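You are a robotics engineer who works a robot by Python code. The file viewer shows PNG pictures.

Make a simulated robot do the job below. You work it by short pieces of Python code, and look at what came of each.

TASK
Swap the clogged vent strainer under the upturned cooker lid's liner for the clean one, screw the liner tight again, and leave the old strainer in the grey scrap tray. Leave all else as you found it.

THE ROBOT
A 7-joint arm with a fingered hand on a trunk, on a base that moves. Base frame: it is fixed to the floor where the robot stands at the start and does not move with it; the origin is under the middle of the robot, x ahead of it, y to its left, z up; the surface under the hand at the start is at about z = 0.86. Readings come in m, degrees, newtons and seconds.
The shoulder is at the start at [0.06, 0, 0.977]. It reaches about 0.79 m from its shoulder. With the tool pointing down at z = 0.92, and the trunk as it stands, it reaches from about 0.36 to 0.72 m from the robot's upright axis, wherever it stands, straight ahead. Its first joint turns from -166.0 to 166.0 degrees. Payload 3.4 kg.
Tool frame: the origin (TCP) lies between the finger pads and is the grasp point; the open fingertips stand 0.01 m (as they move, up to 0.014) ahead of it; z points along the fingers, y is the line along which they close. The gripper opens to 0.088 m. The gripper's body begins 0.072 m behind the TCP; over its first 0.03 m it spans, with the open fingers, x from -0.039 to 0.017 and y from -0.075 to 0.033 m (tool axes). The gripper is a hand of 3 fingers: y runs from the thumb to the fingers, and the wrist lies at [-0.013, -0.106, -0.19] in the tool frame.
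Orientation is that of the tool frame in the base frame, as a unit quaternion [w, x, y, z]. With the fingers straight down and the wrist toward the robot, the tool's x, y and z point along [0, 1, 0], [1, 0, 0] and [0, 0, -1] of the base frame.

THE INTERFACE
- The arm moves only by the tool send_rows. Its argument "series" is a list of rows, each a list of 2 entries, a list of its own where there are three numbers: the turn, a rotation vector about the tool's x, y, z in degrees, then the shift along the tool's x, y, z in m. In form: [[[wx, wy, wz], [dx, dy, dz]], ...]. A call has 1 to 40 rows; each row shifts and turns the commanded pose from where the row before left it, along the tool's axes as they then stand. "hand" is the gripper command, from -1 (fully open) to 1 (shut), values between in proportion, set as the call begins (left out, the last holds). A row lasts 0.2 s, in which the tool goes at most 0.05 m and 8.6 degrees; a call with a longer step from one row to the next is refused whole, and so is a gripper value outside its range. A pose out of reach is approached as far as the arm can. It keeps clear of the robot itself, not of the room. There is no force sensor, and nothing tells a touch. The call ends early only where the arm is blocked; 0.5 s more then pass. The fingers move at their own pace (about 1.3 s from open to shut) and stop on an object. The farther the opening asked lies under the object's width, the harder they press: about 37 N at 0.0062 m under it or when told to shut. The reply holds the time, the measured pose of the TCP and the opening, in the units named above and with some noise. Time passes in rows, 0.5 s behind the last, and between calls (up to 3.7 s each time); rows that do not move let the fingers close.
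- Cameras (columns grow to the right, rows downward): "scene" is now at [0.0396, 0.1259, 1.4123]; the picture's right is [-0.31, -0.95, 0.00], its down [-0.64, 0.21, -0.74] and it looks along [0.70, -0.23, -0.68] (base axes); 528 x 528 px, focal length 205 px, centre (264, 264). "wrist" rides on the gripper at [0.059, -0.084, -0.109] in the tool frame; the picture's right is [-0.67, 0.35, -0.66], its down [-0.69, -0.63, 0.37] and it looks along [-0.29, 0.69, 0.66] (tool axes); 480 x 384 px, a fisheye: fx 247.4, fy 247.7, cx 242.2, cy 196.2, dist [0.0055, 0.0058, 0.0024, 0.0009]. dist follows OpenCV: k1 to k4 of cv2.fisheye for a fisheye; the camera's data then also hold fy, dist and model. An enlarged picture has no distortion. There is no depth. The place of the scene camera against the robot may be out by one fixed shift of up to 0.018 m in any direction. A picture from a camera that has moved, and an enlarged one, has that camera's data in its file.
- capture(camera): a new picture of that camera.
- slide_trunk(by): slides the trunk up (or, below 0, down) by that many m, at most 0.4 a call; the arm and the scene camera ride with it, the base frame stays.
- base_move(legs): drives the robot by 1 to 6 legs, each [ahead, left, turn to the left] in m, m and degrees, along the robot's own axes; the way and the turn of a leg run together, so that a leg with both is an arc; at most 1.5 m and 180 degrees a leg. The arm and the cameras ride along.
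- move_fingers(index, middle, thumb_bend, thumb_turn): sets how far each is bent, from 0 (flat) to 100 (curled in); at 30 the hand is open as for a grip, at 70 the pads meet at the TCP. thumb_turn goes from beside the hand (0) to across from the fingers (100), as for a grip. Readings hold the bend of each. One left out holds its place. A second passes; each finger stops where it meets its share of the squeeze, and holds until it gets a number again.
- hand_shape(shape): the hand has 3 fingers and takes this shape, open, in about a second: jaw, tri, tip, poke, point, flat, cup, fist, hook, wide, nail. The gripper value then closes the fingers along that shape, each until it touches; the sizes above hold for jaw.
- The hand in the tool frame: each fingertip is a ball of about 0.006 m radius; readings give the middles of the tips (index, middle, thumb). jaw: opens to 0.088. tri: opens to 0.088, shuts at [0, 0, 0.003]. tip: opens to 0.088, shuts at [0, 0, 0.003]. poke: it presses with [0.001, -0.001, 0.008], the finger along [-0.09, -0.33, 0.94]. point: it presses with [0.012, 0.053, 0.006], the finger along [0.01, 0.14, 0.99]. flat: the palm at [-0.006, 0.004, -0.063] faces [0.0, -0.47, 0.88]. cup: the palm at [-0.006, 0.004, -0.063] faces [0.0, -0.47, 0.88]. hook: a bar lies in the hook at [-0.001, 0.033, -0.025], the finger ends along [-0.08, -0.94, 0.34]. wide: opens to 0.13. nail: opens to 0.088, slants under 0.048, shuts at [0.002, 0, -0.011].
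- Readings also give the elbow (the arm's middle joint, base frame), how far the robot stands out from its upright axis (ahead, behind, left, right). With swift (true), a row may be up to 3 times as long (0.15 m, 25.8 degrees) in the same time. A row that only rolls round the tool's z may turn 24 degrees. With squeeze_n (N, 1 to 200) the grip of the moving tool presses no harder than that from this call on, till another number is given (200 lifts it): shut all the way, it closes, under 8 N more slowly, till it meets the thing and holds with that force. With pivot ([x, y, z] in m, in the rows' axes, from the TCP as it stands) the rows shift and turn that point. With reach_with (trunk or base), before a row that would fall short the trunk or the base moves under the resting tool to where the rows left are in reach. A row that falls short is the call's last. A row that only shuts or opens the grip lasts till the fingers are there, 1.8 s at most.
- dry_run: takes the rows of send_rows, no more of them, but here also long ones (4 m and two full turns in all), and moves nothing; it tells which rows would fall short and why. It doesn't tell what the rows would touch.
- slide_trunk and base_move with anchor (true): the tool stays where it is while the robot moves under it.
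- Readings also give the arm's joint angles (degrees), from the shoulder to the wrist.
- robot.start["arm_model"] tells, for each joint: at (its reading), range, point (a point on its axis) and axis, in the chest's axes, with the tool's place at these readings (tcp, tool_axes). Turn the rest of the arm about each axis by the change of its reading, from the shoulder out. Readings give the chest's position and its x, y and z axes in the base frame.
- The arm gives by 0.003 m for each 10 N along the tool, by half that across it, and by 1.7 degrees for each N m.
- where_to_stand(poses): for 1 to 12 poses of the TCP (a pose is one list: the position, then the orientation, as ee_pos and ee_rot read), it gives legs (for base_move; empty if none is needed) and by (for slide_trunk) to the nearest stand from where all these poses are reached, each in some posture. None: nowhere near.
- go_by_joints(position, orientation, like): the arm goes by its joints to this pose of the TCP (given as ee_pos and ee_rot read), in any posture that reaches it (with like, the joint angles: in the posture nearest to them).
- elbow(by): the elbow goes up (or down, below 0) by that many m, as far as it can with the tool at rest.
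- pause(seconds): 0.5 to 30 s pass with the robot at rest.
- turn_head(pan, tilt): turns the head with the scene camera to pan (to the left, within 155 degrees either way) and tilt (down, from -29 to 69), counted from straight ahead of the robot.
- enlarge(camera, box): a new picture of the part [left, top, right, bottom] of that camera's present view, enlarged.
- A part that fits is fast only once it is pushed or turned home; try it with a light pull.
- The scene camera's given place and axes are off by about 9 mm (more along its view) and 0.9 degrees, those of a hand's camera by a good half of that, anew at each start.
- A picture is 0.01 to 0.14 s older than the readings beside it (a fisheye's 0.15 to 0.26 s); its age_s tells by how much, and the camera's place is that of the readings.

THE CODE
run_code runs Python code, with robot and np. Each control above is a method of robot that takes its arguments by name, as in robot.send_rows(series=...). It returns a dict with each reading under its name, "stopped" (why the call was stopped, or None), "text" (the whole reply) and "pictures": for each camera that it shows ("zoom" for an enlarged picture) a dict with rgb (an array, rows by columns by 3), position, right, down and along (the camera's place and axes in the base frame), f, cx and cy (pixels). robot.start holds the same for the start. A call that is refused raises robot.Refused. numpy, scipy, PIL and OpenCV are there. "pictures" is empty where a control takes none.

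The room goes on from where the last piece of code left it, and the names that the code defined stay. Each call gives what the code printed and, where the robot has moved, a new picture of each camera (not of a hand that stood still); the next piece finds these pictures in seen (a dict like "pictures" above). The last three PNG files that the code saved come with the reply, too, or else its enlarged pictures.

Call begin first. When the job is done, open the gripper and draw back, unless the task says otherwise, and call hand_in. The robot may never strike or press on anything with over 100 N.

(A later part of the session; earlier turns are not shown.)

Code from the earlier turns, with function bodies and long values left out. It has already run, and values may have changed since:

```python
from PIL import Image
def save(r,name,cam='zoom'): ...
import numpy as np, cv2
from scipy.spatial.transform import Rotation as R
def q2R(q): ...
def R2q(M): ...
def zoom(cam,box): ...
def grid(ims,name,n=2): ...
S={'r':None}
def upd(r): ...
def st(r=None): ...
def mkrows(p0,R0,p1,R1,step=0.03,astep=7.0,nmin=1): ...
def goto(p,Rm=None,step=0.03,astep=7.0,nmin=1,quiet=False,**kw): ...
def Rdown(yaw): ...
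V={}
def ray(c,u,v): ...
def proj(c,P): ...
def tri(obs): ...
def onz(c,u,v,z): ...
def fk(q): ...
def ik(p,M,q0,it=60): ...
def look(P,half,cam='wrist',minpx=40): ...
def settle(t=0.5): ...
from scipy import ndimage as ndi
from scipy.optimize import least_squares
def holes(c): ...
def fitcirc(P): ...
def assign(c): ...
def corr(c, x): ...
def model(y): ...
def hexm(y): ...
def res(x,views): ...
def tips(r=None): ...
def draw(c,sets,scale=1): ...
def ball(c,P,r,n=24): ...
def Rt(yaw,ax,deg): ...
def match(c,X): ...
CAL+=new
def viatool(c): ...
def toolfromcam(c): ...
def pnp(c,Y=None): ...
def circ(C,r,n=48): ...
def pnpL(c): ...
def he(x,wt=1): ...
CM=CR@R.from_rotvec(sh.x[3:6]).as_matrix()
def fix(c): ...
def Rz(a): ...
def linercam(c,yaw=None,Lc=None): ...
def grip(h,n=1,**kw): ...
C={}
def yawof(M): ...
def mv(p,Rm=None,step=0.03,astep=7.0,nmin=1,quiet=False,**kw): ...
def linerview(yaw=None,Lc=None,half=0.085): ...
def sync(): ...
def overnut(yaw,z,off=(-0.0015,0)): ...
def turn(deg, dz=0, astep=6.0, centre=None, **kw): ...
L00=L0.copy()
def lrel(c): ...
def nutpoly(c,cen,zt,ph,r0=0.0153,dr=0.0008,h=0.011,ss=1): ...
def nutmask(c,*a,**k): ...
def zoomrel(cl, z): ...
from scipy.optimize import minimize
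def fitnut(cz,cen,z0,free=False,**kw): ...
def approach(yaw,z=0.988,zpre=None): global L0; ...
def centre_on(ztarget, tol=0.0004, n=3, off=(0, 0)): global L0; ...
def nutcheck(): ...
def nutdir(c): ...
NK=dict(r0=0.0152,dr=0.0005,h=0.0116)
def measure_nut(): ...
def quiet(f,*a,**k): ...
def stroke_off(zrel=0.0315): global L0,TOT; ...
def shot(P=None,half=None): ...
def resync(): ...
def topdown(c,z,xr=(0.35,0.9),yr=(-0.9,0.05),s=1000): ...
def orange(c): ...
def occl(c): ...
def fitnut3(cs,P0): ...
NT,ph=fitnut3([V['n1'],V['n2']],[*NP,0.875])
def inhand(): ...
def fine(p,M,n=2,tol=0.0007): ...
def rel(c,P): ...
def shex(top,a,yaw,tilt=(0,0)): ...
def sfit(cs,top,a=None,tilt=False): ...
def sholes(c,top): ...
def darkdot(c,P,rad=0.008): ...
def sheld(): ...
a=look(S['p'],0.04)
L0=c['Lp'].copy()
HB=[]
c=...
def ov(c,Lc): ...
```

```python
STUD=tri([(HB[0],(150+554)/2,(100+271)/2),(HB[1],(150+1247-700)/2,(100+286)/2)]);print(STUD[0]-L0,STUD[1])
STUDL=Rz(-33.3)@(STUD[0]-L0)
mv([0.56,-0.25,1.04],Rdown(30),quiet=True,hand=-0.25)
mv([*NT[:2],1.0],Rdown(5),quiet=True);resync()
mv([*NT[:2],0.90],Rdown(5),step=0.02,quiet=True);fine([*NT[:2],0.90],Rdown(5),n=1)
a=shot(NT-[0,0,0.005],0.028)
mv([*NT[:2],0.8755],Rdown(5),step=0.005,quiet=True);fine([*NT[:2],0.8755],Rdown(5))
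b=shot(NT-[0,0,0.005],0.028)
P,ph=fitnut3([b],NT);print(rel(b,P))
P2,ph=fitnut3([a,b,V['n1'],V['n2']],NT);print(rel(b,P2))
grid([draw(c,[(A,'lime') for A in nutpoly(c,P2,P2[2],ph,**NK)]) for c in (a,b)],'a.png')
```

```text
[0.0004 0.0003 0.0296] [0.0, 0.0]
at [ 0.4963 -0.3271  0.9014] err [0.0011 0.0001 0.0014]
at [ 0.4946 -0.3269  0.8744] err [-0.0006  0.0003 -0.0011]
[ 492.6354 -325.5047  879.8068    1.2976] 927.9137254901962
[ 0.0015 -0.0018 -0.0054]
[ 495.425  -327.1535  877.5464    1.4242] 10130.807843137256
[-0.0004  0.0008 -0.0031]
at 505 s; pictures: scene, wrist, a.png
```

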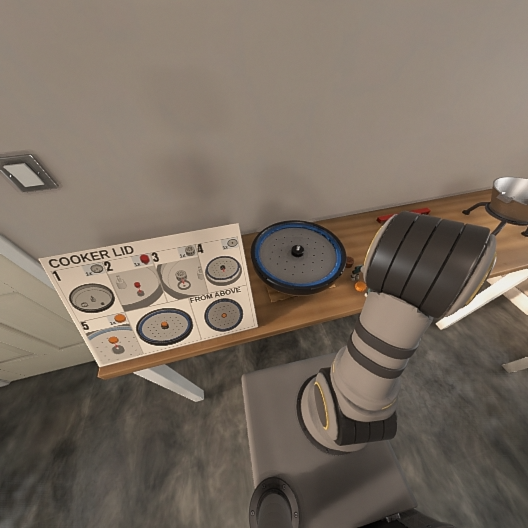

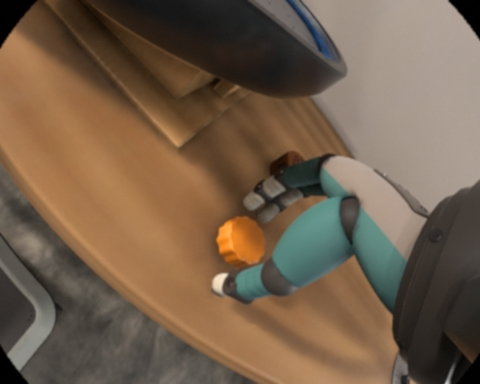

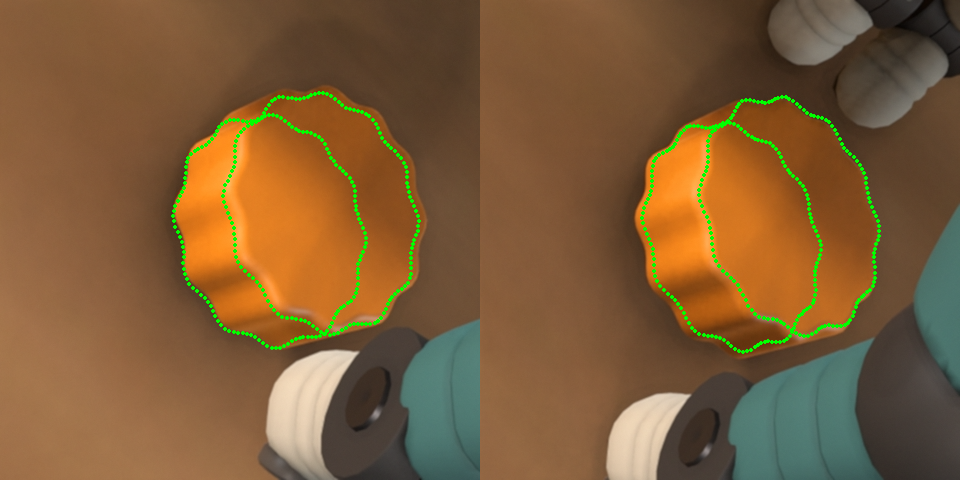

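```python
def nutmask6(c,top,tx,ty,ph,r0,dr,h):
    M=R.from_rotvec([tx,ty,0]).as_matrix();d=dict(c)
    d['position']=M.T@(np.array(c['position'])-top)
    for k in ('right','down','along'): d[k]=M.T@c[k]
    return nutmask(d,[0,0],0,ph,r0=r0,dr=dr,h=h)
def nm(f,x0,steps,**k):
    x0=np.array(x0,float)
    for it in range(2):
        s=minimize(f,x0,method='Nelder-Mead',options=dict(initial_simplex=np.vstack([x0,x0+np.diag(steps)]),xatol=0.02,fatol=2,maxfev=500));x0=s.x
    return s
cz=zoomrel(V['nut0'],V['nut0z']);m=orange(cz).astype(float)
cs=[cz]+[linercam(CAL[i],Lc=L00,yaw=32.6) for i in (8,10,11)];ms=[orange(c).astype(float) for c in cs]
s=nm(lambda x:sum(np.abs(nutmask(c,L00[:2]+x[5:7]/1e3,L00[2]+x[0]/1e3,x[1]*5,r0=x[2]/1e3,dr=x[3]/1e3,h=x[4]/1e3)-m).sum()*w for c,m,w in zip(cs,ms,[0.3,1,1,1])),[34.9,3.7,15.3,0.5,11.6,0,0],[0.5,0.5,0.3,0.2,0.5,0.3,0.3]);print(s.x,s.fun)
def nutheld(P0=None,tilt=True):
    b=shot(S['p'],0.028);m=orange(b).astype(float);w=~occl(b);P0=b['toolp']+[0,0,0.0035] if P0 is None else P0;best=None
    ph0=min((float((np.abs(nutmask6(b,P0,0,0,ph,**NK)-m)*w).sum()),ph) for ph in range(0,30,5))[1]
    s=nm(lambda x:(np.abs(nutmask6(b,x[:3]/1e3,np.radians(x[3]*2)*tilt,np.radians(x[4]*2)*tilt,x[5]*5,**NK)-m)*w).sum(),[*(P0*1e3),0,0,ph0/5],[1,1,1,1,1,1])
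    x=s.x;top=x[:3]/1e3;M=R.from_rotvec(np.radians([x[3]*2*tilt,x[4]*2*tilt,0])).as_matrix()
    print('nut top',top,'rel',rel(b,top),'neck rel',rel(b,top-M[:,2]*0.019),'tilt',x[3:5]*2,'ph %.1f'%((x[5]*5)%30),'err',round(s.fun))
    b['nut']=(top,M,x[5]*5);return b
```

```text
[34.366   3.5877 14.7259  0.4827 12.1371  0.4017 -0.1816] 1267.150588235294
at 505 s; pictures: none, as the robot has not moved
```

```python
from scipy.spatial import cKDTree
def nutedges(c):
    m=orange(c);oc=occl(c);im=cv2.GaussianBlur(c['rgb'].astype(np.float32),(0,0),1.0)
    cnt=max(cv2.findContours(m.astype(np.uint8),cv2.RETR_EXTERNAL,cv2.CHAIN_APPROX_NONE)[0],key=len)[:,0].astype(float)
    sm=ndi.gaussian_filter1d(cnt,3,axis=0,mode='wrap');tg=np.roll(sm,-2,0)-np.roll(sm,2,0);nr=np.c_[tg[:,1],-tg[:,0]];nr/=np.linalg.norm(nr,axis=1)[:,None]+1e-9
    ts=np.arange(-6,6.01,0.5);out=[]
    for p,n in list(zip(sm,nr))[::4]:
        if p.min()<8 or p.max()>471: continue
        pts=p+ts[:,None]*n;v=np.stack([ndi.map_coordinates(im[...,k],pts[:,::-1].T,order=1) for k in range(3)],1)
        d=v[-1]-v[0]
        if np.linalg.norm(d)<20: continue
        a=(v-v[0])@d/(d@d);k=np.argmax(a>0.5)
        if k==0: continue
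        t=ts[k-1]+0.5*(0.5-a[k-1])/(a[k]-a[k-1]);out.append(p+t*n+0.5)
    return np.array(out)
def outline(c,top,M,ph,r0,dr,h):
    t=np.linspace(0,2*np.pi,288,endpoint=False);rr=r0+dr*np.cos(12*(t-np.radians(ph)))
    return [proj(c,top+np.c_[rr*np.cos(t),rr*np.sin(t),np.full(288,z)]@M.T) for z in (0,-h)]
def sil_res(c,E,top,M,ph,r0,dr,h):
    # signed distance to the silhouette: min over slices of the radial gap, in px
    o,D=zip(*[ray(c,u,v) for u,v in E]);o=(o[0]-top)@M;D=np.array(D)@M
    zs=np.linspace(0,-h,13);T=(zs[None]-o[2])/D[:,2:3];Xx=o[0]+T*D[:,0:1];Yy=o[1]+T*D[:,1:2]
    g=np.hypot(Xx,Yy)-(r0+dr*np.cos(12*(np.arctan2(Yy,Xx)-np.radians(ph))))
    return g.min(1)*1e3
Es=[nutedges(c) for c in cs]
f=lambda x:np.concatenate([sil_res(c,E,L00+[x[5]/1e3,x[6]/1e3,x[0]/1e3],np.eye(3),x[1],x[2]/1e3,x[3]/1e3,x[4]/1e3) for c,E in zip(cs,Es)])
s=least_squares(f,[34.9,18,15.3,0.5,11.6,0,0],loss='cauchy',f_scale=0.15);print(s.x,np.median(np.abs(s.fun)))
NK2=dict(r0=s.x[2]/1e3,dr=s.x[3]/1e3,h=s.x[4]/1e3);NUT_TIGHT=s.x.copy()
def nutfit(c,P0,tilt=False,show=True):
    E=nutedges(c);best=None
    mk=lambda x:R.from_rotvec(np.radians([x[4],x[5],0])*tilt).as_matrix()
    for ph in (0,10,20):
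        s=least_squares(lambda x:np.r_[sil_res(c,E,x[:3]/1e3,mk(x),x[3],**NK2),x[4:]*0.01],[*(np.array(P0)*1e3),ph,0,0],loss='cauchy',f_scale=0.15)
        if best is None or s.cost<best.cost: best=s
    x=best.x;top=x[:3]/1e3;M=mk(x)
    if show: print('nut top',top,'rel',rel(c,top),'neck rel',rel(c,top-M[:,2]*0.019),'tilt',x[4:6].round(1),'ph %.1f'%(x[3]%30),'res %.3f'%np.median(np.abs(best.fun)))
    return top,M,x[3]
nutfit(b,NT);nutfit(b,NT,True);nutfit(a,NT);nutfit(cz,L00+[0,0,0.035],True)
grip(0.52,squeeze_n=15)
b1=shot(S['p'],0.028);nutfit(b1,NT,True)
mv(C['p']+[0,0,0.03],step=0.005);settle()
b2=shot(S['p'],0.028);t,M,ph=nutfit(b2,b2['toolp']+[0,0,0.0035],True)
grid([b1['rgb'],draw(b2,[(A,'lime') for A in outline(b2,t,M,ph,**NK2)])],'a.png')
```

```text
[34.5192 17.8876 15.3713  0.4641 11.6296  0.2157 -0.12  ] 0.11509868343212523
nut top [ 0.4934 -0.3262  0.8791] rel [ 0.0008 -0.0011 -0.0046] neck rel [ 0.0009 -0.0011  0.0144] tilt [0. 0.] ph 6.3 res 0.078
nut top [ 0.4938 -0.3263  0.8786] rel [ 0.0007 -0.0008 -0.0042] neck rel [ 0.0004 -0.0007  0.0148] tilt [-1.  -0.3] ph 5.7 res 0.059
nut top [ 0.4941 -0.326   0.8809] rel [ 0.0013 -0.002   0.0206] neck rel [ 0.0014 -0.0019  0.0396] tilt [0. 0.] ph 6.2 res 0.058
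nut top [ 0.6106 -0.1389  0.9903] rel [-0.0017  0.0001 -0.0037] neck rel [-0.0019  0.0003  0.0153] tilt [-0.6 -0.4] ph 17.8 res 0.151
w 0.0241 [60.0, 60.0, 59.0, 100.0] [[0.0091, 0.0174, 0.003], [-0.0067, 0.0183, 0.0042], [0.0002, -0.0188, 0.0017]]
nut top [ 0.4962 -0.3267  0.8791] rel [ 0.      0.0016 -0.0047] neck rel [-0.0003  0.0013  0.0143] tilt [-1.4  0.9] ph 6.6 res 0.093
pos [ 0.4949 -0.3278  0.9034] z [ 0.    -0.006 -1.   ] yaw_y 5.1 w 0.0238 bend [60.0, 60.0, 58.0, 100.0] J [3.4, 8.7, -52.2, 128.0, 61.9, 43.8, -105.0] stop None
nut top [ 0.4963 -0.3282  0.9079] rel [-0.0006  0.001  -0.0043] neck rel [-0.001   0.0009  0.0147] tilt [-1.5  0.2] ph 8.0 res 0.102
at 509 s; pictures: scene, wrist, a.png
```

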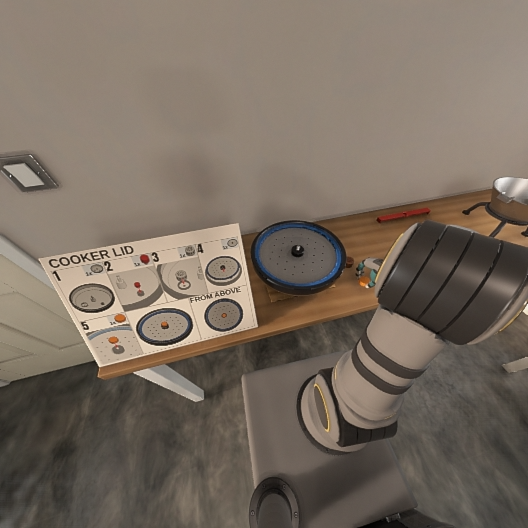

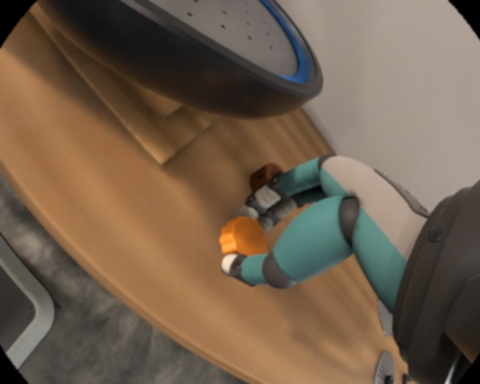

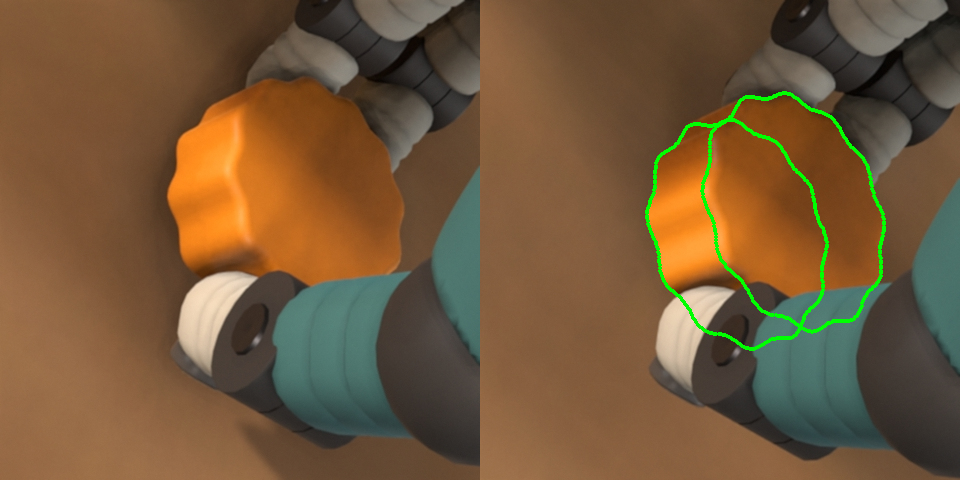

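```python
resync()
mv([*NT[:2],1.04],Rdown(5),step=0.02,quiet=True)
LYAW=34.3
mv(*overnut(110,1.03,(0,0)),step=0.02,astep=5,quiet=True);settle();resync()
def nut_vs_stud():
    c=linerview();p,M=pnpL(c);LRt=CM@M.T;stud=lrel(c)+LRt@STUDL
    b=shot(S['p'],0.028);top,Mn,ph=nutfit(b,b['toolp']+[0,0,0.004],True)
    neck=rel(b,top-Mn[:,2]*0.019);print('   stud in tool',stud,'neck in tool',neck,'liner z in tool',lrel(c)[2].round(4),'nut top over liner %.1f'%(1e3*(lrel(c)[2]-rel(b,top)[2])));return stud,neck,b,c
stud,neck,b,c=nut_vs_stud()
mv(C['p']+C['R']@(stud-neck-[0,0,0.004]),step=0.005,quiet=True);settle()
stud,neck,b,c=nut_vs_stud()
grid([b['rgb'],look(L0+[0,0,0.04],0.04,'scene',minpx=22)['rgb']],'a.png')
```

```text
liner: n 24 centre [ 0.611  -0.1414  0.9554] yaw 34.2 normal [-0.0001  0.0008  1.    ]
nut top [ 0.6117 -0.1417  1.0331] rel [-0.0014  0.0002 -0.0035] neck rel [-0.0015  0.0004  0.0154] tilt [ 0.4 -0.3] ph 23.8 res 0.104
   stud in tool [-0.0012  0.0011  0.0446] neck in tool [-0.0015  0.0004  0.0154] liner z in tool 0.0742 nut top over liner 77.7
liner: n 23 centre [ 0.6102 -0.1418  0.9556] yaw 34.2 normal [-0.001  -0.0001  1.    ]
nut top [ 0.6104 -0.1424  1.0089] rel [-0.0017  0.001  -0.004 ] neck rel [-0.0021  0.0009  0.015 ] tilt [-0.1 -1.4] ph 24.2 res 0.118
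   stud in tool [-0.0022  0.0018  0.0197] neck in tool [-0.0021  0.0009  0.015 ] liner z in tool 0.0493 nut top over liner 53.3
at 519 s; pictures: scene, wrist, a.png
```

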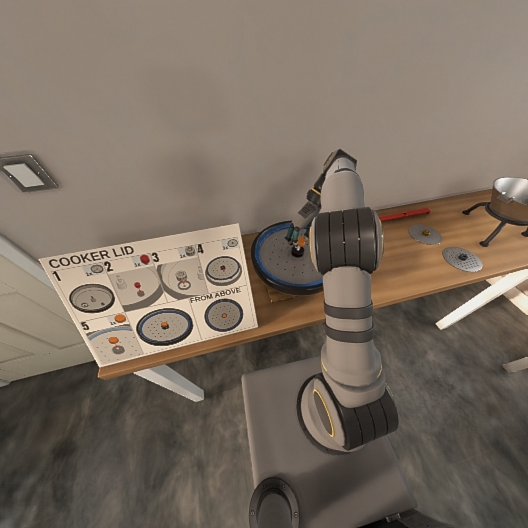

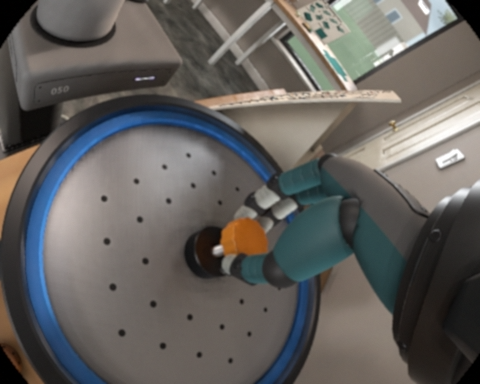

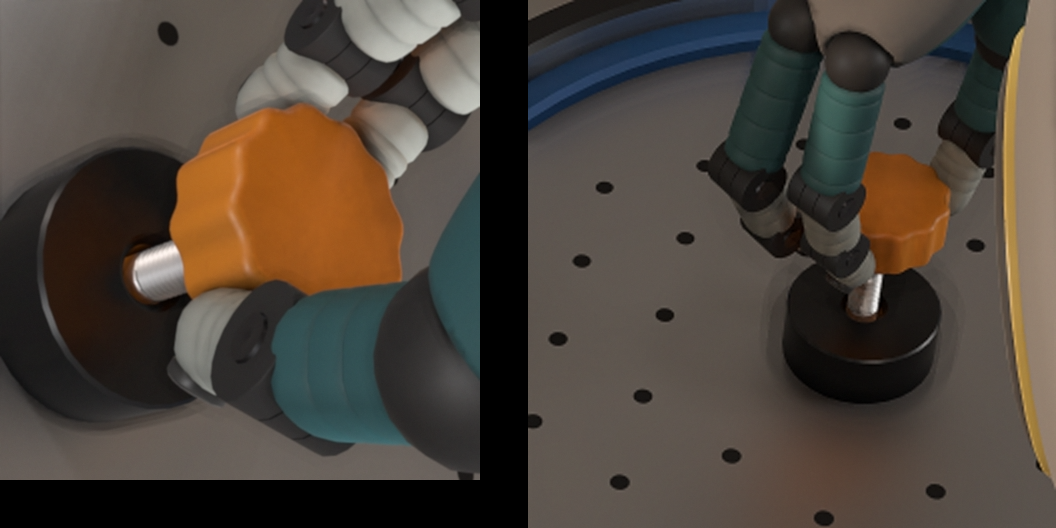

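```python
mv(C['p']+C['R']@np.array([0,0.0007,0.008]),step=0.002,quiet=True)
stud,neck,b1,c=nut_vs_stud()
mv(C['p']+C['R']@np.array([0,0,0.005]),step=0.0015,quiet=True)
stud,neck,b2,c=nut_vs_stud()
grid([b1['rgb'],b2['rgb'],look(L0+[0,0,0.04],0.04,'scene',minpx=22)['rgb']],'a.png',3)
```

```text
liner: n 22 centre [ 0.6102 -0.1422  0.9551] yaw 34.2 normal [-0.0013  0.0016  1.    ]
nut top [ 0.61   -0.142   1.0004] rel [-0.0016  0.0001 -0.004 ] neck rel [-0.0025  0.0002  0.015 ] tilt [ 0.9 -2.9] ph 24.4 res 0.122
   stud in tool [-0.0021  0.0002  0.0118] neck in tool [-0.0025  0.0002  0.015 ] liner z in tool 0.0414 nut top over liner 45.4
liner: n 22 centre [ 0.6103 -0.1419  0.9555] yaw 34.1 normal [-0.     -0.0004  1.    ]
nut top [ 0.6102 -0.1414  0.9961] rel [-0.002   0.0004 -0.0044] neck rel [-0.0028  0.0003  0.0145] tilt [ 0.5 -2.5] ph 24.9 res 0.128
   stud in tool [-0.0023  0.      0.0066] neck in tool [-0.0028  0.0003  0.0145] liner z in tool 0.0362 nut top over liner 40.6
at 522 s; pictures: scene, wrist, a.png
```

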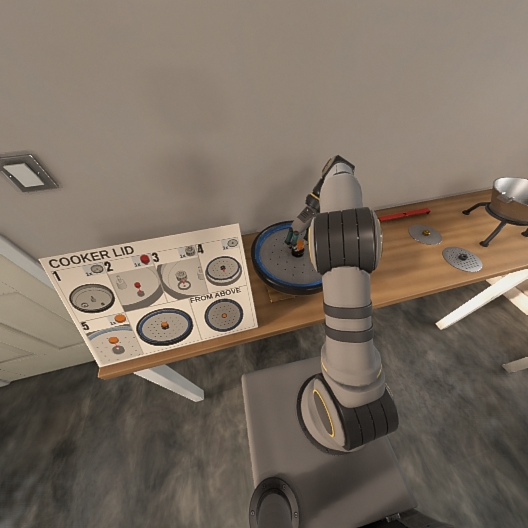

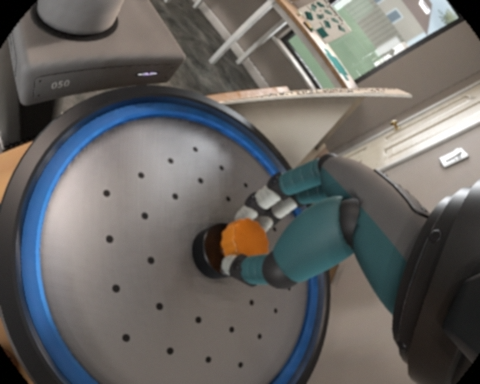

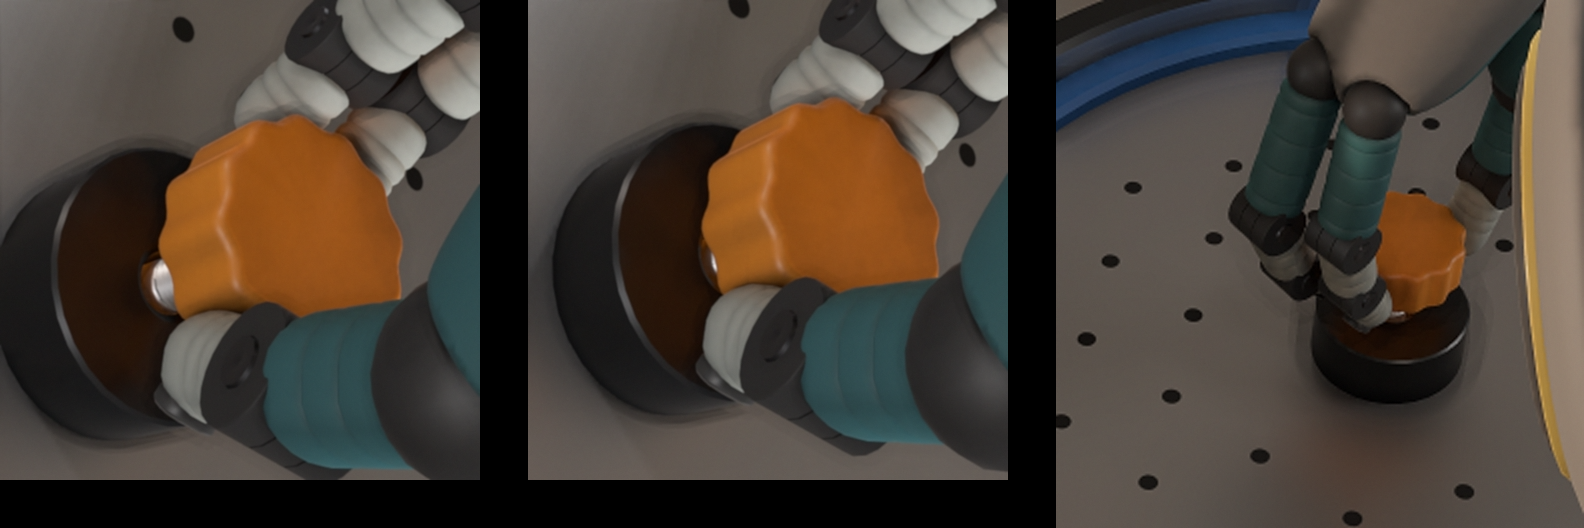

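```python
mv(C['p']+C['R']@np.array([0,0,0.0025]),step=0.001,quiet=True)
stud,neck,b1,c=nut_vs_stud()
cen=C['p']+C['R']@stud
turn(-65,dz=-0.0003,astep=4,centre=cen)
stud,neck,b2,c=nut_vs_stud()
turn(-65,dz=-0.0003,astep=4,centre=C['p']+C['R']@stud)
stud,neck,b3,c=nut_vs_stud()
grid([b1['rgb'],b2['rgb'],b3['rgb']],'a.png',3)
```

```text
liner: n 22 centre [ 0.6091 -0.1423  0.9548] yaw 34.2 normal [-0.0014  0.0015  0.9999]
nut top [ 0.6096 -0.1415  0.9939] rel [-0.0018  0.0002 -0.0042] neck rel [-0.0021  0.0004  0.0148] tilt [ 0.7 -0.9] ph 24.1 res 0.102
   stud in tool [-0.0015 -0.0002  0.0054] neck in tool [-0.0021  0.0004  0.0148] liner z in tool 0.035 nut top over liner 39.2
cmd yaw 44.7 pos [ 0.6089 -0.1406  0.9895] z [-0.001 -0.002 -1.   ] yaw_y 45.0 w 0.0228 bend [61.0, 59.0, 59.0, 100.0] J [-18.5, 7.9, -41.4, 109.2, 47.2, 58.3, -90.5] stop None
   tips [[0.0065, 0.0156, 0.0026], [-0.0071, 0.0182, 0.0021], [-0.0007, -0.0199, 0.0025]]
liner: n 23 centre [ 0.6105 -0.142   0.9558] yaw 33.6 normal [ 0.0004 -0.0004  1.0001]
nut top [ 0.6119 -0.1413  0.9943] rel [-0.0027  0.0013 -0.0045] neck rel [-0.0032  0.0016  0.0145] tilt [-0.5 -1.7] ph 22.6 res 0.097
   stud in tool [-0.0022  0.0003  0.0044] neck in tool [-0.0032  0.0016  0.0145] liner z in tool 0.034 nut top over liner 38.5
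cmd yaw -20.3 pos [ 0.6118 -0.1385  0.9903] z [ 0.002  0.001 -1.   ] yaw_y -19.8 w 0.0218 bend [60.0, 59.0, 60.0, 100.0] J [-11.1, -6.5, -13.6, 123.0, -23.9, 29.6, 34.3] stop None
   tips [[0.0082, 0.0159, 0.0042], [-0.0065, 0.018, 0.004], [-0.0007, -0.0199, 0.0025]]
liner: n 23 centre [ 0.6107 -0.1415  0.9555] yaw 33.9 normal [-0.0004 -0.0013  1.    ]
nut top [ 0.6122 -0.142   0.9935] rel [-0.0027  0.0015 -0.0039] neck rel [-0.0033  0.0018  0.015 ] tilt [-1.7 -0.2] ph 18.6 res 0.102
   stud in tool [-0.0024  0.0003  0.0045] neck in tool [-0.0033  0.0018  0.015 ] liner z in tool 0.0341 nut top over liner 38.1
at 531 s; pictures: scene, wrist, a.png
```

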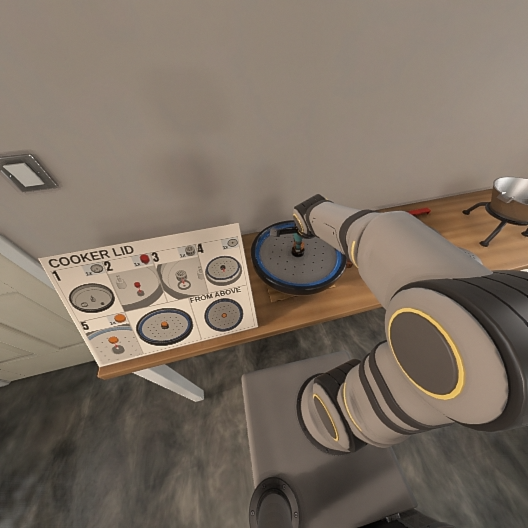

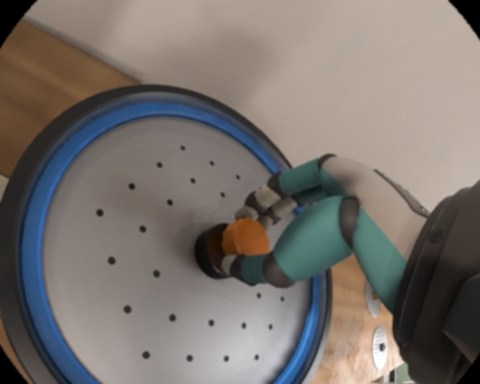

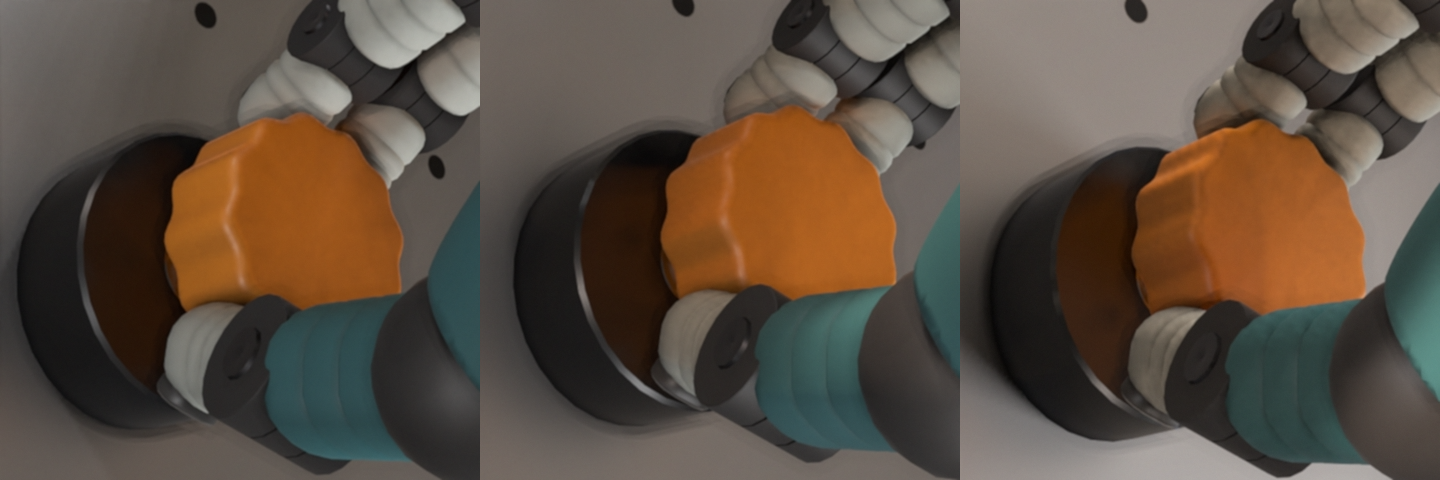

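```python
mv(C['p']+[0,0,0.006],step=0.002,quiet=True)
stud,neck,b1,c=nut_vs_stud()
mv(C['p']-[0,0,0.005],step=0.002,quiet=True)
grip(0.2);grip(-0.3);resync()
def nutstate(z0=0.037,save=None):
    c=quiet(linerview);cl=linercam(c,yaw=c['Lyaw'],Lc=c['Lp']);z=zoomrel(cl,look(c['Lp']+[0,0,0.03],0.03));E=nutedges(z);best=None
    cen=c['Lp']+Rz(c['Lyaw'])@STUDL*[1,1,0]
    for ph in (0,10,20):
        s=least_squares(lambda x:sil_res(z,E,cen+[0,0,x[0]/1e3],np.eye(3),x[1],**NK2),[z0*1e3,ph],loss='cauchy',f_scale=0.15)
        if best is None or s.cost<best.cost: best=s
    print('NUT height %.2f phase %.1f res %.2f | liner'%(best.x[0],best.x[1]%30,np.median(np.abs(best.fun))),c['Lp'],'yaw %.1f'%c['Lyaw'],c['LR'][:2,2]);return best.x,z,c
mv(C['p']+[0,0,0.02],quiet=True)
mv(*overnut(40,1.025,(0,0)),astep=8,quiet=True);settle();resync()
x,z,c=nutstate()
Image.fromarray(z['rgb']).save('a.png')
```

```text
liner: n 23 centre [ 0.6092 -0.1422  0.9565] yaw 33.8 normal [0.0001 0.001  0.9999]
nut top [ 0.6106 -0.1426  0.9945] rel [-0.0027  0.0008 -0.0004] neck rel [-0.0032  0.0012  0.0185] tilt [-2.  -0.4] ph 16.7 res 0.093
   stud in tool [-0.0023 -0.0003  0.008 ] neck in tool [-0.0032  0.0012  0.0185] liner z in tool 0.0376 nut top over liner 38.0
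w 0.0325 [53.0, 54.0, 55.0, 100.0] [[0.0082, 0.0242, 0.0038], [-0.0075, 0.0237, 0.0034], [-0.0002, -0.0243, 0.0029]]
w 0.0581 [44.0, 44.0, 44.0, 100.0] [[0.0081, 0.0341, 0.0037], [-0.0065, 0.0349, 0.004], [0.0008, -0.0346, 0.0028]]
NUT height 39.48 phase 17.6 res 0.06 | liner [ 0.6093 -0.1429  0.9552] yaw 33.8 [0.0014 0.0024]
at 539 s; pictures: scene, wrist, a.png
```

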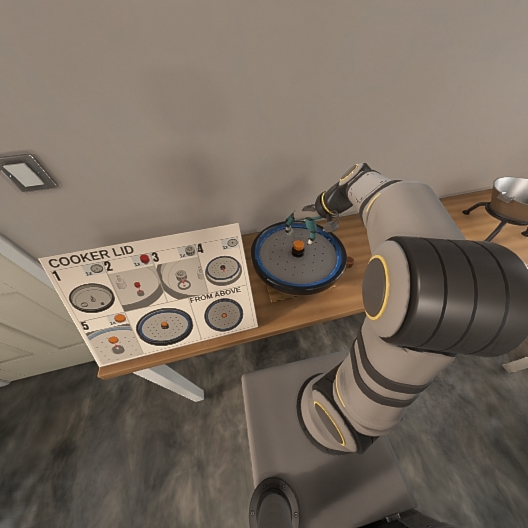

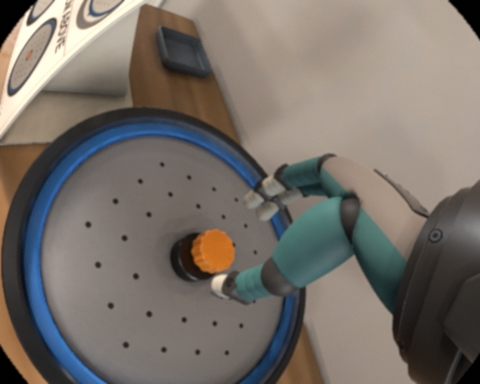

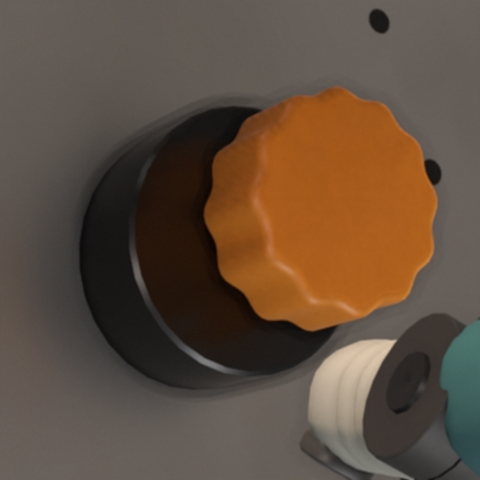

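```python
HN=39.48;TON=0
def inhand_phase():
    b=shot(S['p'],0.028);top,Mn,ph=nutfit(b,b['toolp']+[0,0,0.004],False,show=False);return (ph-yawof(b['toolR']))%30,b
def stroke_on(deg=130,sq=20,h=0.52,y0=110,astep=6,parts=1,release=True):
    global HN,TON
    quiet(mv,*overnut(y0,1.006,(0,0)),astep=8);quiet(resync)
    c=quiet(centre_on,HN/1e3-0.003,tol=0.0008,n=2,off=(0.0,0.0));t0=lrel(c)
    quiet(grip,h,squeeze_n=sq)
    p0,b=inhand_phase();sl=[];out=[b]
    for k in range(parts):
        quiet(turn,-deg/parts,dz=-0.00045*deg/130/parts,astep=astep,centre=C['p'].copy())
        p1,b=inhand_phase();sl.append(round((p1-p0+15)%30-15,1));out.append(b)
    c=quiet(linerview);TON+=deg;HN=max(34.9,HN-1.25*deg/360)
    print('TON',TON,'start',t0,'end',lrel(c),'slip',sl,'lid',c['Lp'],'yaw %.1f'%c['Lyaw'],'hand yaw %.1f'%yawof(S['R']),'w',S['r']['gripper_width'])
    if release: quiet(grip,-0.3)
    return out
for k in range(4): stroke_on()
mv(C['p']+[0,0,0.02],quiet=True)
mv(*overnut(40,1.025,(0,0)),astep=8,quiet=True);settle();resync()
x,z,c=nutstate();HN=x[0]
Image.fromarray(z['rgb']).save('a.png')
```

```text
TON 130 start [-0.0001 -0.0012  0.0378] end [-0.0018 -0.001   0.0368] slip [np.float64(3.2)] lid [ 0.6092 -0.1428  0.9561] yaw 33.4 hand yaw -20.0 w 0.0221
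TON 260 start [0.0003 0.0006 0.0366] end [-0.0019 -0.0011  0.0362] slip [np.float64(2.4)] lid [ 0.6094 -0.1425  0.9554] yaw 33.4 hand yaw -20.1 w 0.0236
TON 390 start [ 0.     -0.0006  0.036 ] end [-0.0007 -0.0008  0.0358] slip [np.float64(4.7)] lid [ 0.6101 -0.142   0.9557] yaw 33.4 hand yaw -20.0 w 0.0219
TON 520 start [-0.0005 -0.0002  0.036 ] end [-0.0016 -0.0001  0.0348] slip [np.float64(3.4)] lid [ 0.6096 -0.142   0.956 ] yaw 33.9 hand yaw -20.0 w 0.0225
NUT height 37.81 phase 20.3 res 0.05 | liner [ 0.6094 -0.1421  0.956 ] yaw 33.7 [0.0012 0.0013]
at 596 s; pictures: scene, wrist, a.png
```

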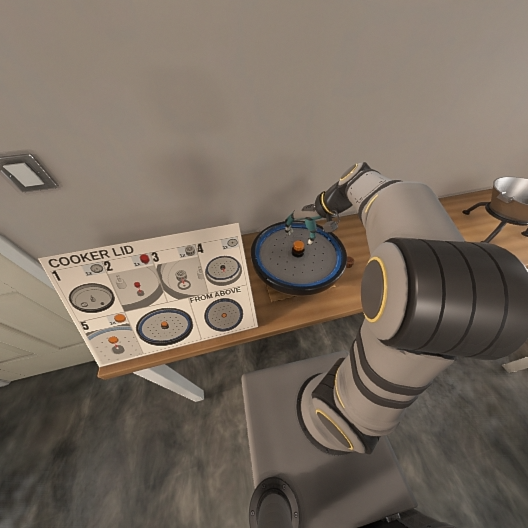

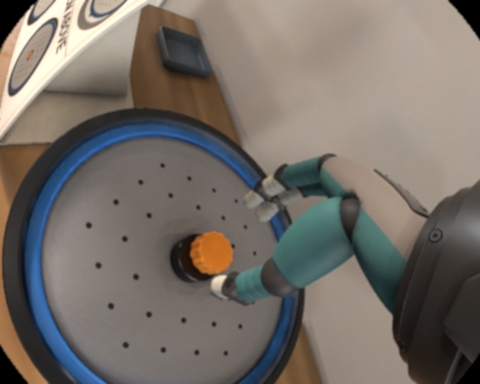

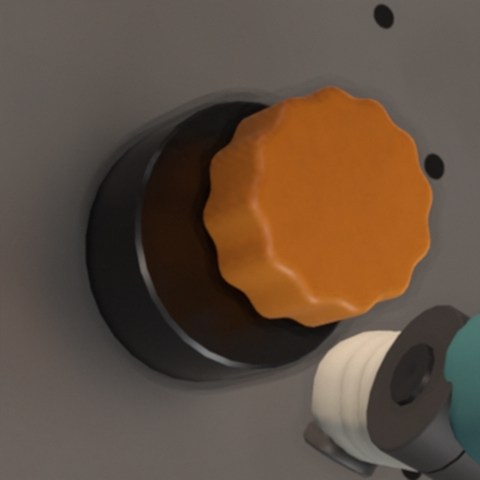

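```python
for k in range(5): stroke_on()
mv(C['p']+[0,0,0.02],quiet=True)
mv(*overnut(40,1.025,(0,0)),astep=8,quiet=True);settle();resync()
x,z,c=nutstate(0.035);HN=x[0]
Image.fromarray(z['rgb']).save('a.png')
```

```text
TON 650 start [0.0001 0.0007 0.0368] end [-0.0006 -0.0009  0.0342] slip [np.float64(4.4)] lid [ 0.6089 -0.1418  0.9559] yaw 33.9 hand yaw -20.3 w 0.0229
TON 780 start [-0.0004 -0.0001  0.0357] end [-0.0021 -0.0002  0.0341] slip [np.float64(3.2)] lid [ 0.6092 -0.1419  0.956 ] yaw 33.8 hand yaw -20.0 w 0.0222
TON 910 start [ 0.0003 -0.0004  0.0366] end [-0.0012  0.0006  0.0339] slip [np.float64(-0.0)] lid [ 0.6098 -0.1426  0.9562] yaw 33.3 hand yaw -20.2 w 0.022
TON 1040 start [-0.0002 -0.0007  0.0347] end [-0.0015  0.0002  0.0332] slip [np.float64(5.1)] lid [ 0.6092 -0.1409  0.9555] yaw 33.2 hand yaw -20.0 w 0.0227
TON 1170 start [-0.0003 -0.0011  0.034 ] end [-0.0007 -0.0006  0.0339] slip [np.float64(4.4)] lid [ 0.6098 -0.1412  0.9563] yaw 33.6 hand yaw -19.9 w 0.0238
NUT height 35.58 phase 15.7 res 0.05 | liner [ 0.6093 -0.1414  0.9556] yaw 33.8 [0.0004 0.0025]
at 668 s; pictures: scene, wrist, a.png
```

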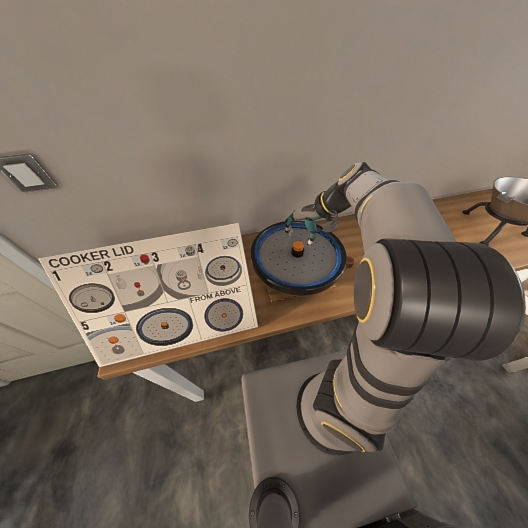

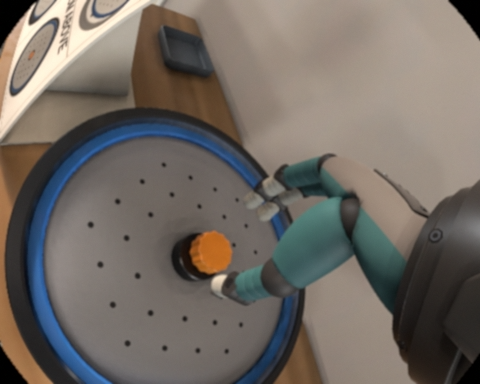

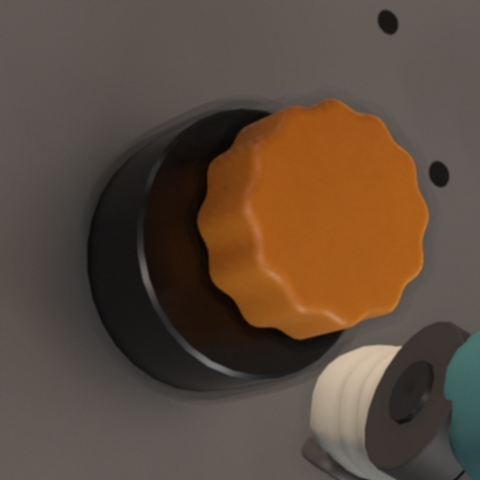

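```python
def tighten(y0=110,n=10,stepdeg=13,sq=20,h=0.52,stop_after=3,zrel=None,off=(0.0003,0)):
    global HN
    quiet(mv,*overnut(y0,1.006,(0,0)),astep=8);quiet(resync)
    c=quiet(centre_on,zrel or HN/1e3-0.003,tol=0.0007,n=3,off=off);print('start',lrel(c))
    quiet(grip,h,squeeze_n=sq)
    def ph():
        b=shot(S['p'],0.028);top,Mn,p=nutfit(b,b['toolp']+[0,0,0.004],False,show=False);return p,b
    p0,b=ph();tot=0;stall=0;ims=[b['rgb']]
    for k in range(n):
        quiet(turn,-stepdeg,dz=-0.00004,astep=3.5,centre=C['p'].copy())
        p1,b=ph();d=(p1-p0+stepdeg/2+15)%30-15-stepdeg/2;p0=p1;tot+=d;c=quiet(linerview);t=lrel(c)
        print('hand %.1f nut step %.1f total %.1f phase %.1f'%(yawof(S['R']),d,tot,p1%30),'rel',t,'lid yaw %.1f'%c['Lyaw'],c['LR'][:2,2],'tips',np.array(S['r']['fingertips'])[:,:2].ravel())
        stall=stall+1 if d>-0.4*stepdeg else 0
        if stall>=stop_after or np.abs(t[:2]).max()>0.0042: break
    ims.append(b['rgb']);return ims
ims=tighten()
grid(ims,'a.png')
```

```text
start [ 0.0003 -0.0001  0.032 ]
hand 97.1 nut step -10.9 total -10.9 phase 4.1 rel [ 0.0004 -0.001   0.0313] lid yaw 33.7 [-0.0007  0.0003] tips [ 0.0081  0.0169 -0.0067  0.0169 -0.0003 -0.0219]
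hand 84.0 nut step -13.2 total -24.1 phase 21.0 rel [ 0.0006 -0.0006  0.0309] lid yaw 33.6 [-0.0022  0.0013] tips [ 0.008   0.017  -0.0082  0.017   0.0006 -0.0208]
hand 71.0 nut step -14.6 total -38.7 phase 6.4 rel [ 0.0007 -0.0006  0.0308] lid yaw 33.6 [-0.0006  0.0002] tips [ 0.0063  0.0174 -0.008   0.0162 -0.0002 -0.0191]
hand 57.8 nut step -11.9 total -50.6 phase 24.5 rel [ 0.0005 -0.0012  0.0307] lid yaw 33.8 [-0.001  0.002] tips [ 0.008   0.0175 -0.008   0.0162 -0.0006 -0.0194]
hand 44.8 nut step -13.2 total -63.8 phase 11.3 rel [ 0.0007 -0.0008  0.0303] lid yaw 33.8 [-0.0015  0.0019] tips [ 0.007   0.0165 -0.008   0.0162  0.     -0.0202]
hand 32.1 nut step -13.9 total -77.7 phase 27.4 rel [ 0.0001 -0.0009  0.0306] lid yaw 33.8 [0.0007 0.0027] tips [ 0.0069  0.0164 -0.008   0.0162 -0.0003 -0.0192]
hand 19.2 nut step -11.5 total -89.2 phase 15.9 rel [ 0.0002 -0.0009  0.031 ] lid yaw 33.6 [0.0017 0.0011] tips [ 0.0078  0.0171 -0.0071  0.0166  0.0003 -0.0199]
hand 6.0 nut step -15.6 total -104.9 phase 0.2 rel [-0.0001 -0.0005  0.0308] lid yaw 33.6 [0.0006 0.0022] tips [ 0.0069  0.0173 -0.008   0.0158  0.0002 -0.0188]
hand -6.9 nut step -11.8 total -116.7 phase 18.4 rel [-0.0002 -0.0003  0.031 ] lid yaw 33.7 [0.0017 0.002 ] tips [ 0.0081  0.0181 -0.008   0.0158  0.0002 -0.0188]
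hand -19.8 nut step -14.0 total -130.7 phase 4.4 rel [-0.0001 -0.001   0.0307] lid yaw 33.7 [ 0.0013 -0.0005] tips [ 0.0075  0.0166 -0.0083  0.0149  0.0002 -0.0204]
at 689 s; pictures: scene, wrist, a.png
```

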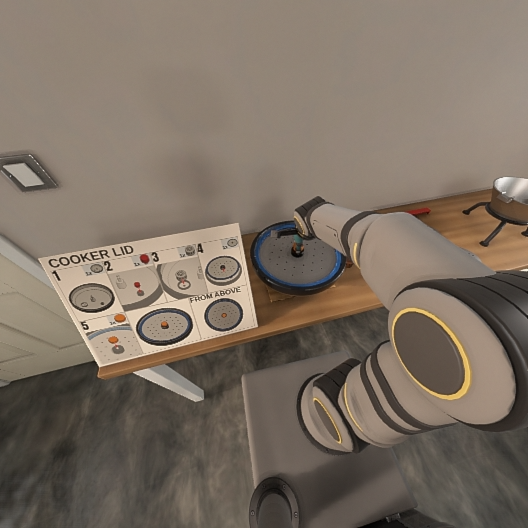

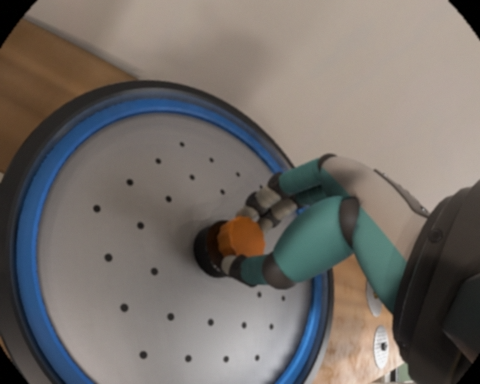

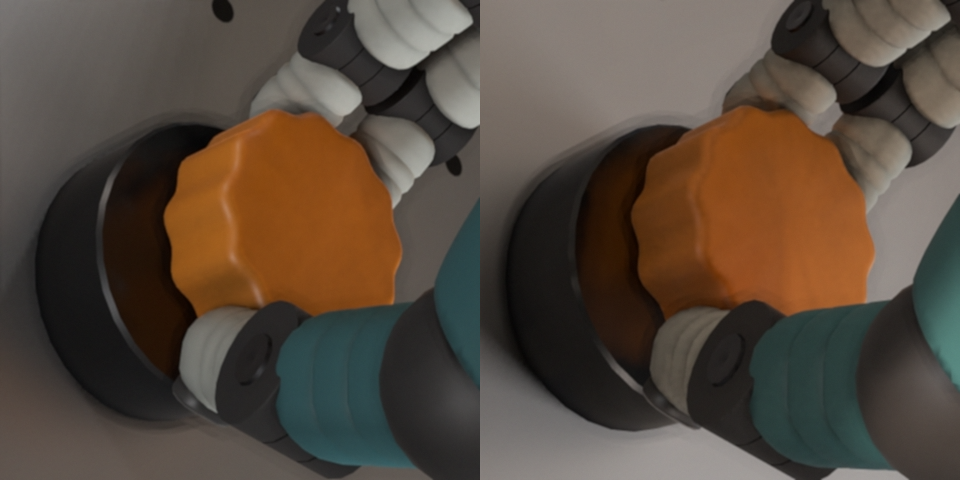

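```python
grip(0.2);grip(-0.3);resync();HN=35.1
ims=tighten(zrel=0.033,sq=25,h=0.55)
grid(ims,'a.png')
```

```text
w 0.0346 [54.0, 54.0, 54.0, 100.0] [[0.0069, 0.0243, 0.0043], [-0.0068, 0.0232, 0.0028], [-0.0002, -0.0256, 0.0022]]
w 0.0568 [44.0, 44.0, 45.0, 100.0] [[0.0076, 0.035, 0.0037], [-0.007, 0.0342, 0.0035], [-0.0006, -0.0352, 0.003]]
start [ 0.0006 -0.0007  0.0324]
hand 96.7 nut step -10.6 total -10.6 phase 21.4 rel [-0.0009 -0.0004  0.0319] lid yaw 33.8 [-0.0016  0.0005] tips [ 0.0082  0.0155 -0.0069  0.0175  0.     -0.0191]
hand 84.2 nut step -11.5 total -22.1 phase 9.9 rel [-0.0006 -0.0002  0.0318] lid yaw 33.8 [-0.0027  0.0016] tips [ 0.0079  0.0165 -0.007   0.0177  0.     -0.0191]
hand 70.8 nut step -13.3 total -35.4 phase 26.6 rel [-0.0012 -0.0002  0.0319] lid yaw 33.6 [0.0001 0.0008] tips [ 0.007   0.0158 -0.007   0.0177  0.     -0.0191]
hand 58.1 nut step -12.2 total -47.6 phase 14.4 rel [-0.0016 -0.0003  0.0322] lid yaw 33.0 [-0.0006 -0.0012] tips [ 0.0075  0.0158 -0.007   0.0177 -0.0017 -0.0198]
hand 45.0 nut step -11.3 total -59.0 phase 3.1 rel [-0.0016 -0.0003  0.032 ] lid yaw 32.9 [-0.0008  0.0012] tips [ 0.0089  0.0173 -0.007   0.0183 -0.0006 -0.0182]
hand 32.1 nut step -12.6 total -71.6 phase 20.4 rel [-0.0019 -0.0007  0.0324] lid yaw 33.2 [0.0003 0.0019] tips [ 0.0075  0.0165 -0.0066  0.017  -0.0001 -0.0194]
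hand 19.1 nut step -8.9 total -80.5 phase 11.6 rel [-0.0018 -0.0002  0.0323] lid yaw 32.8 [-0.0006  0.0015] tips [ 0.0085  0.0158 -0.0066  0.017  -0.001  -0.0197]
hand 6.1 nut step -10.5 total -91.0 phase 1.0 rel [-0.0024 -0.      0.0325] lid yaw 32.7 [-0.0005  0.0008] tips [ 0.0085  0.0158 -0.0066  0.017  -0.0008 -0.0188]
hand -6.7 nut step -7.0 total -98.0 phase 24.0 rel [-0.003   0.0002  0.0326] lid yaw 32.5 [-0.0004 -0.0015] tips [ 0.0082  0.0162 -0.0066  0.017  -0.0008 -0.0188]
hand -19.5 nut step -11.9 total -109.9 phase 12.1 rel [-0.0029  0.0008  0.0326] lid yaw 32.6 [ 0.0004 -0.0004] tips [ 0.0082  0.0162 -0.0066  0.017  -0.0008 -0.0188]
at 716 s; pictures: scene, wrist, a.png
```

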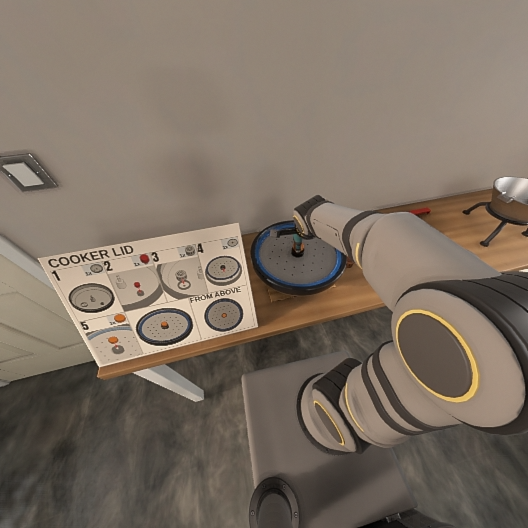

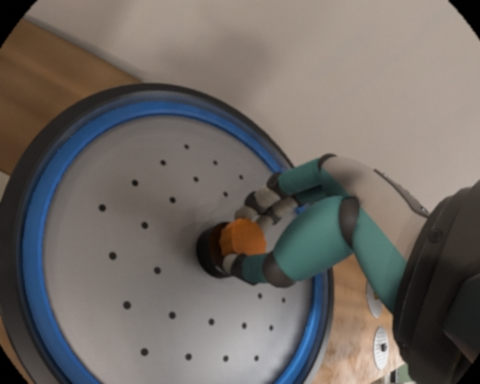

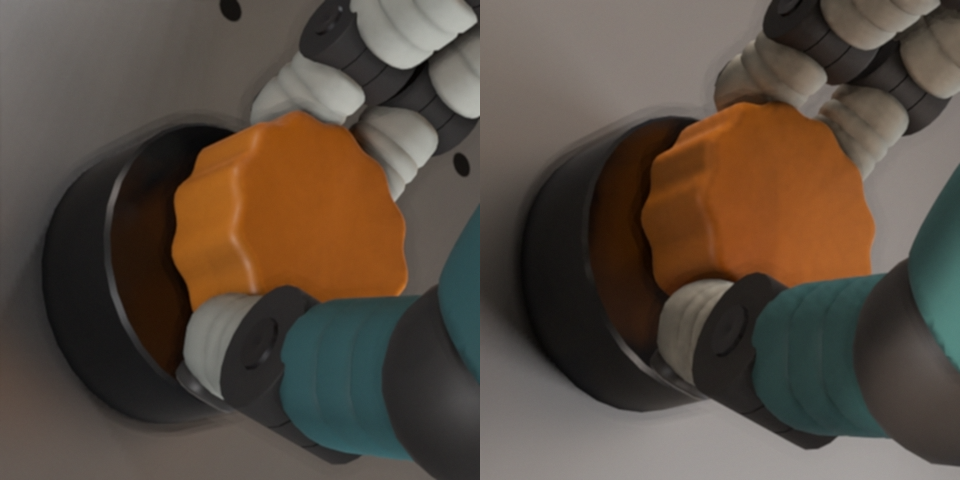

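```python
grip(0.2);grip(-0.3);resync()
mv(C['p']+[0,0,0.02],quiet=True)
mv(*overnut(40,1.025,(0,0)),astep=8,quiet=True);settle();resync()
x,z,c=nutstate(0.035)
ims=tighten(zrel=0.0322,sq=30,h=0.58,off=(0.0008,0),stepdeg=10,n=12)
grid(ims,'a.png')
```

```text
w 0.0357 [54.0, 54.0, 54.0, 100.0] [[0.0079, 0.0242, 0.003], [-0.0066, 0.0236, 0.0032], [-0.0002, -0.0246, 0.0026]]
w 0.056 [44.0, 45.0, 45.0, 99.0] [[0.0076, 0.0342, 0.0034], [-0.0065, 0.033, 0.0031], [-0.0002, -0.0343, 0.0029]]
NUT height 34.83 phase 13.2 res 0.06 | liner [ 0.6089 -0.1407  0.9554] yaw 32.9 [0.0005 0.0011]
start [ 0.0006 -0.0001  0.031 ]
hand 100.2 nut step -0.5 total -0.5 phase 13.0 rel [-0.     -0.0007  0.0319] lid yaw 32.8 [0.0001 0.0012] tips [ 0.0086  0.0169 -0.0082  0.0167 -0.0011 -0.0192]
hand 90.8 nut step -1.3 total -1.8 phase 11.7 rel [-0.001  -0.0006  0.0318] lid yaw 32.3 [-0.004 -0.   ] tips [ 0.0086  0.0169 -0.0062  0.017  -0.0033 -0.0191]
hand 80.8 nut step -2.9 total -4.7 phase 8.8 rel [ 0.0006 -0.001   0.0314] lid yaw 31.1 [-0.0001 -0.0008] tips [ 0.0086  0.0169 -0.0078  0.0156 -0.0033 -0.0191]
at 732 s; pictures: scene, wrist, a.png
```

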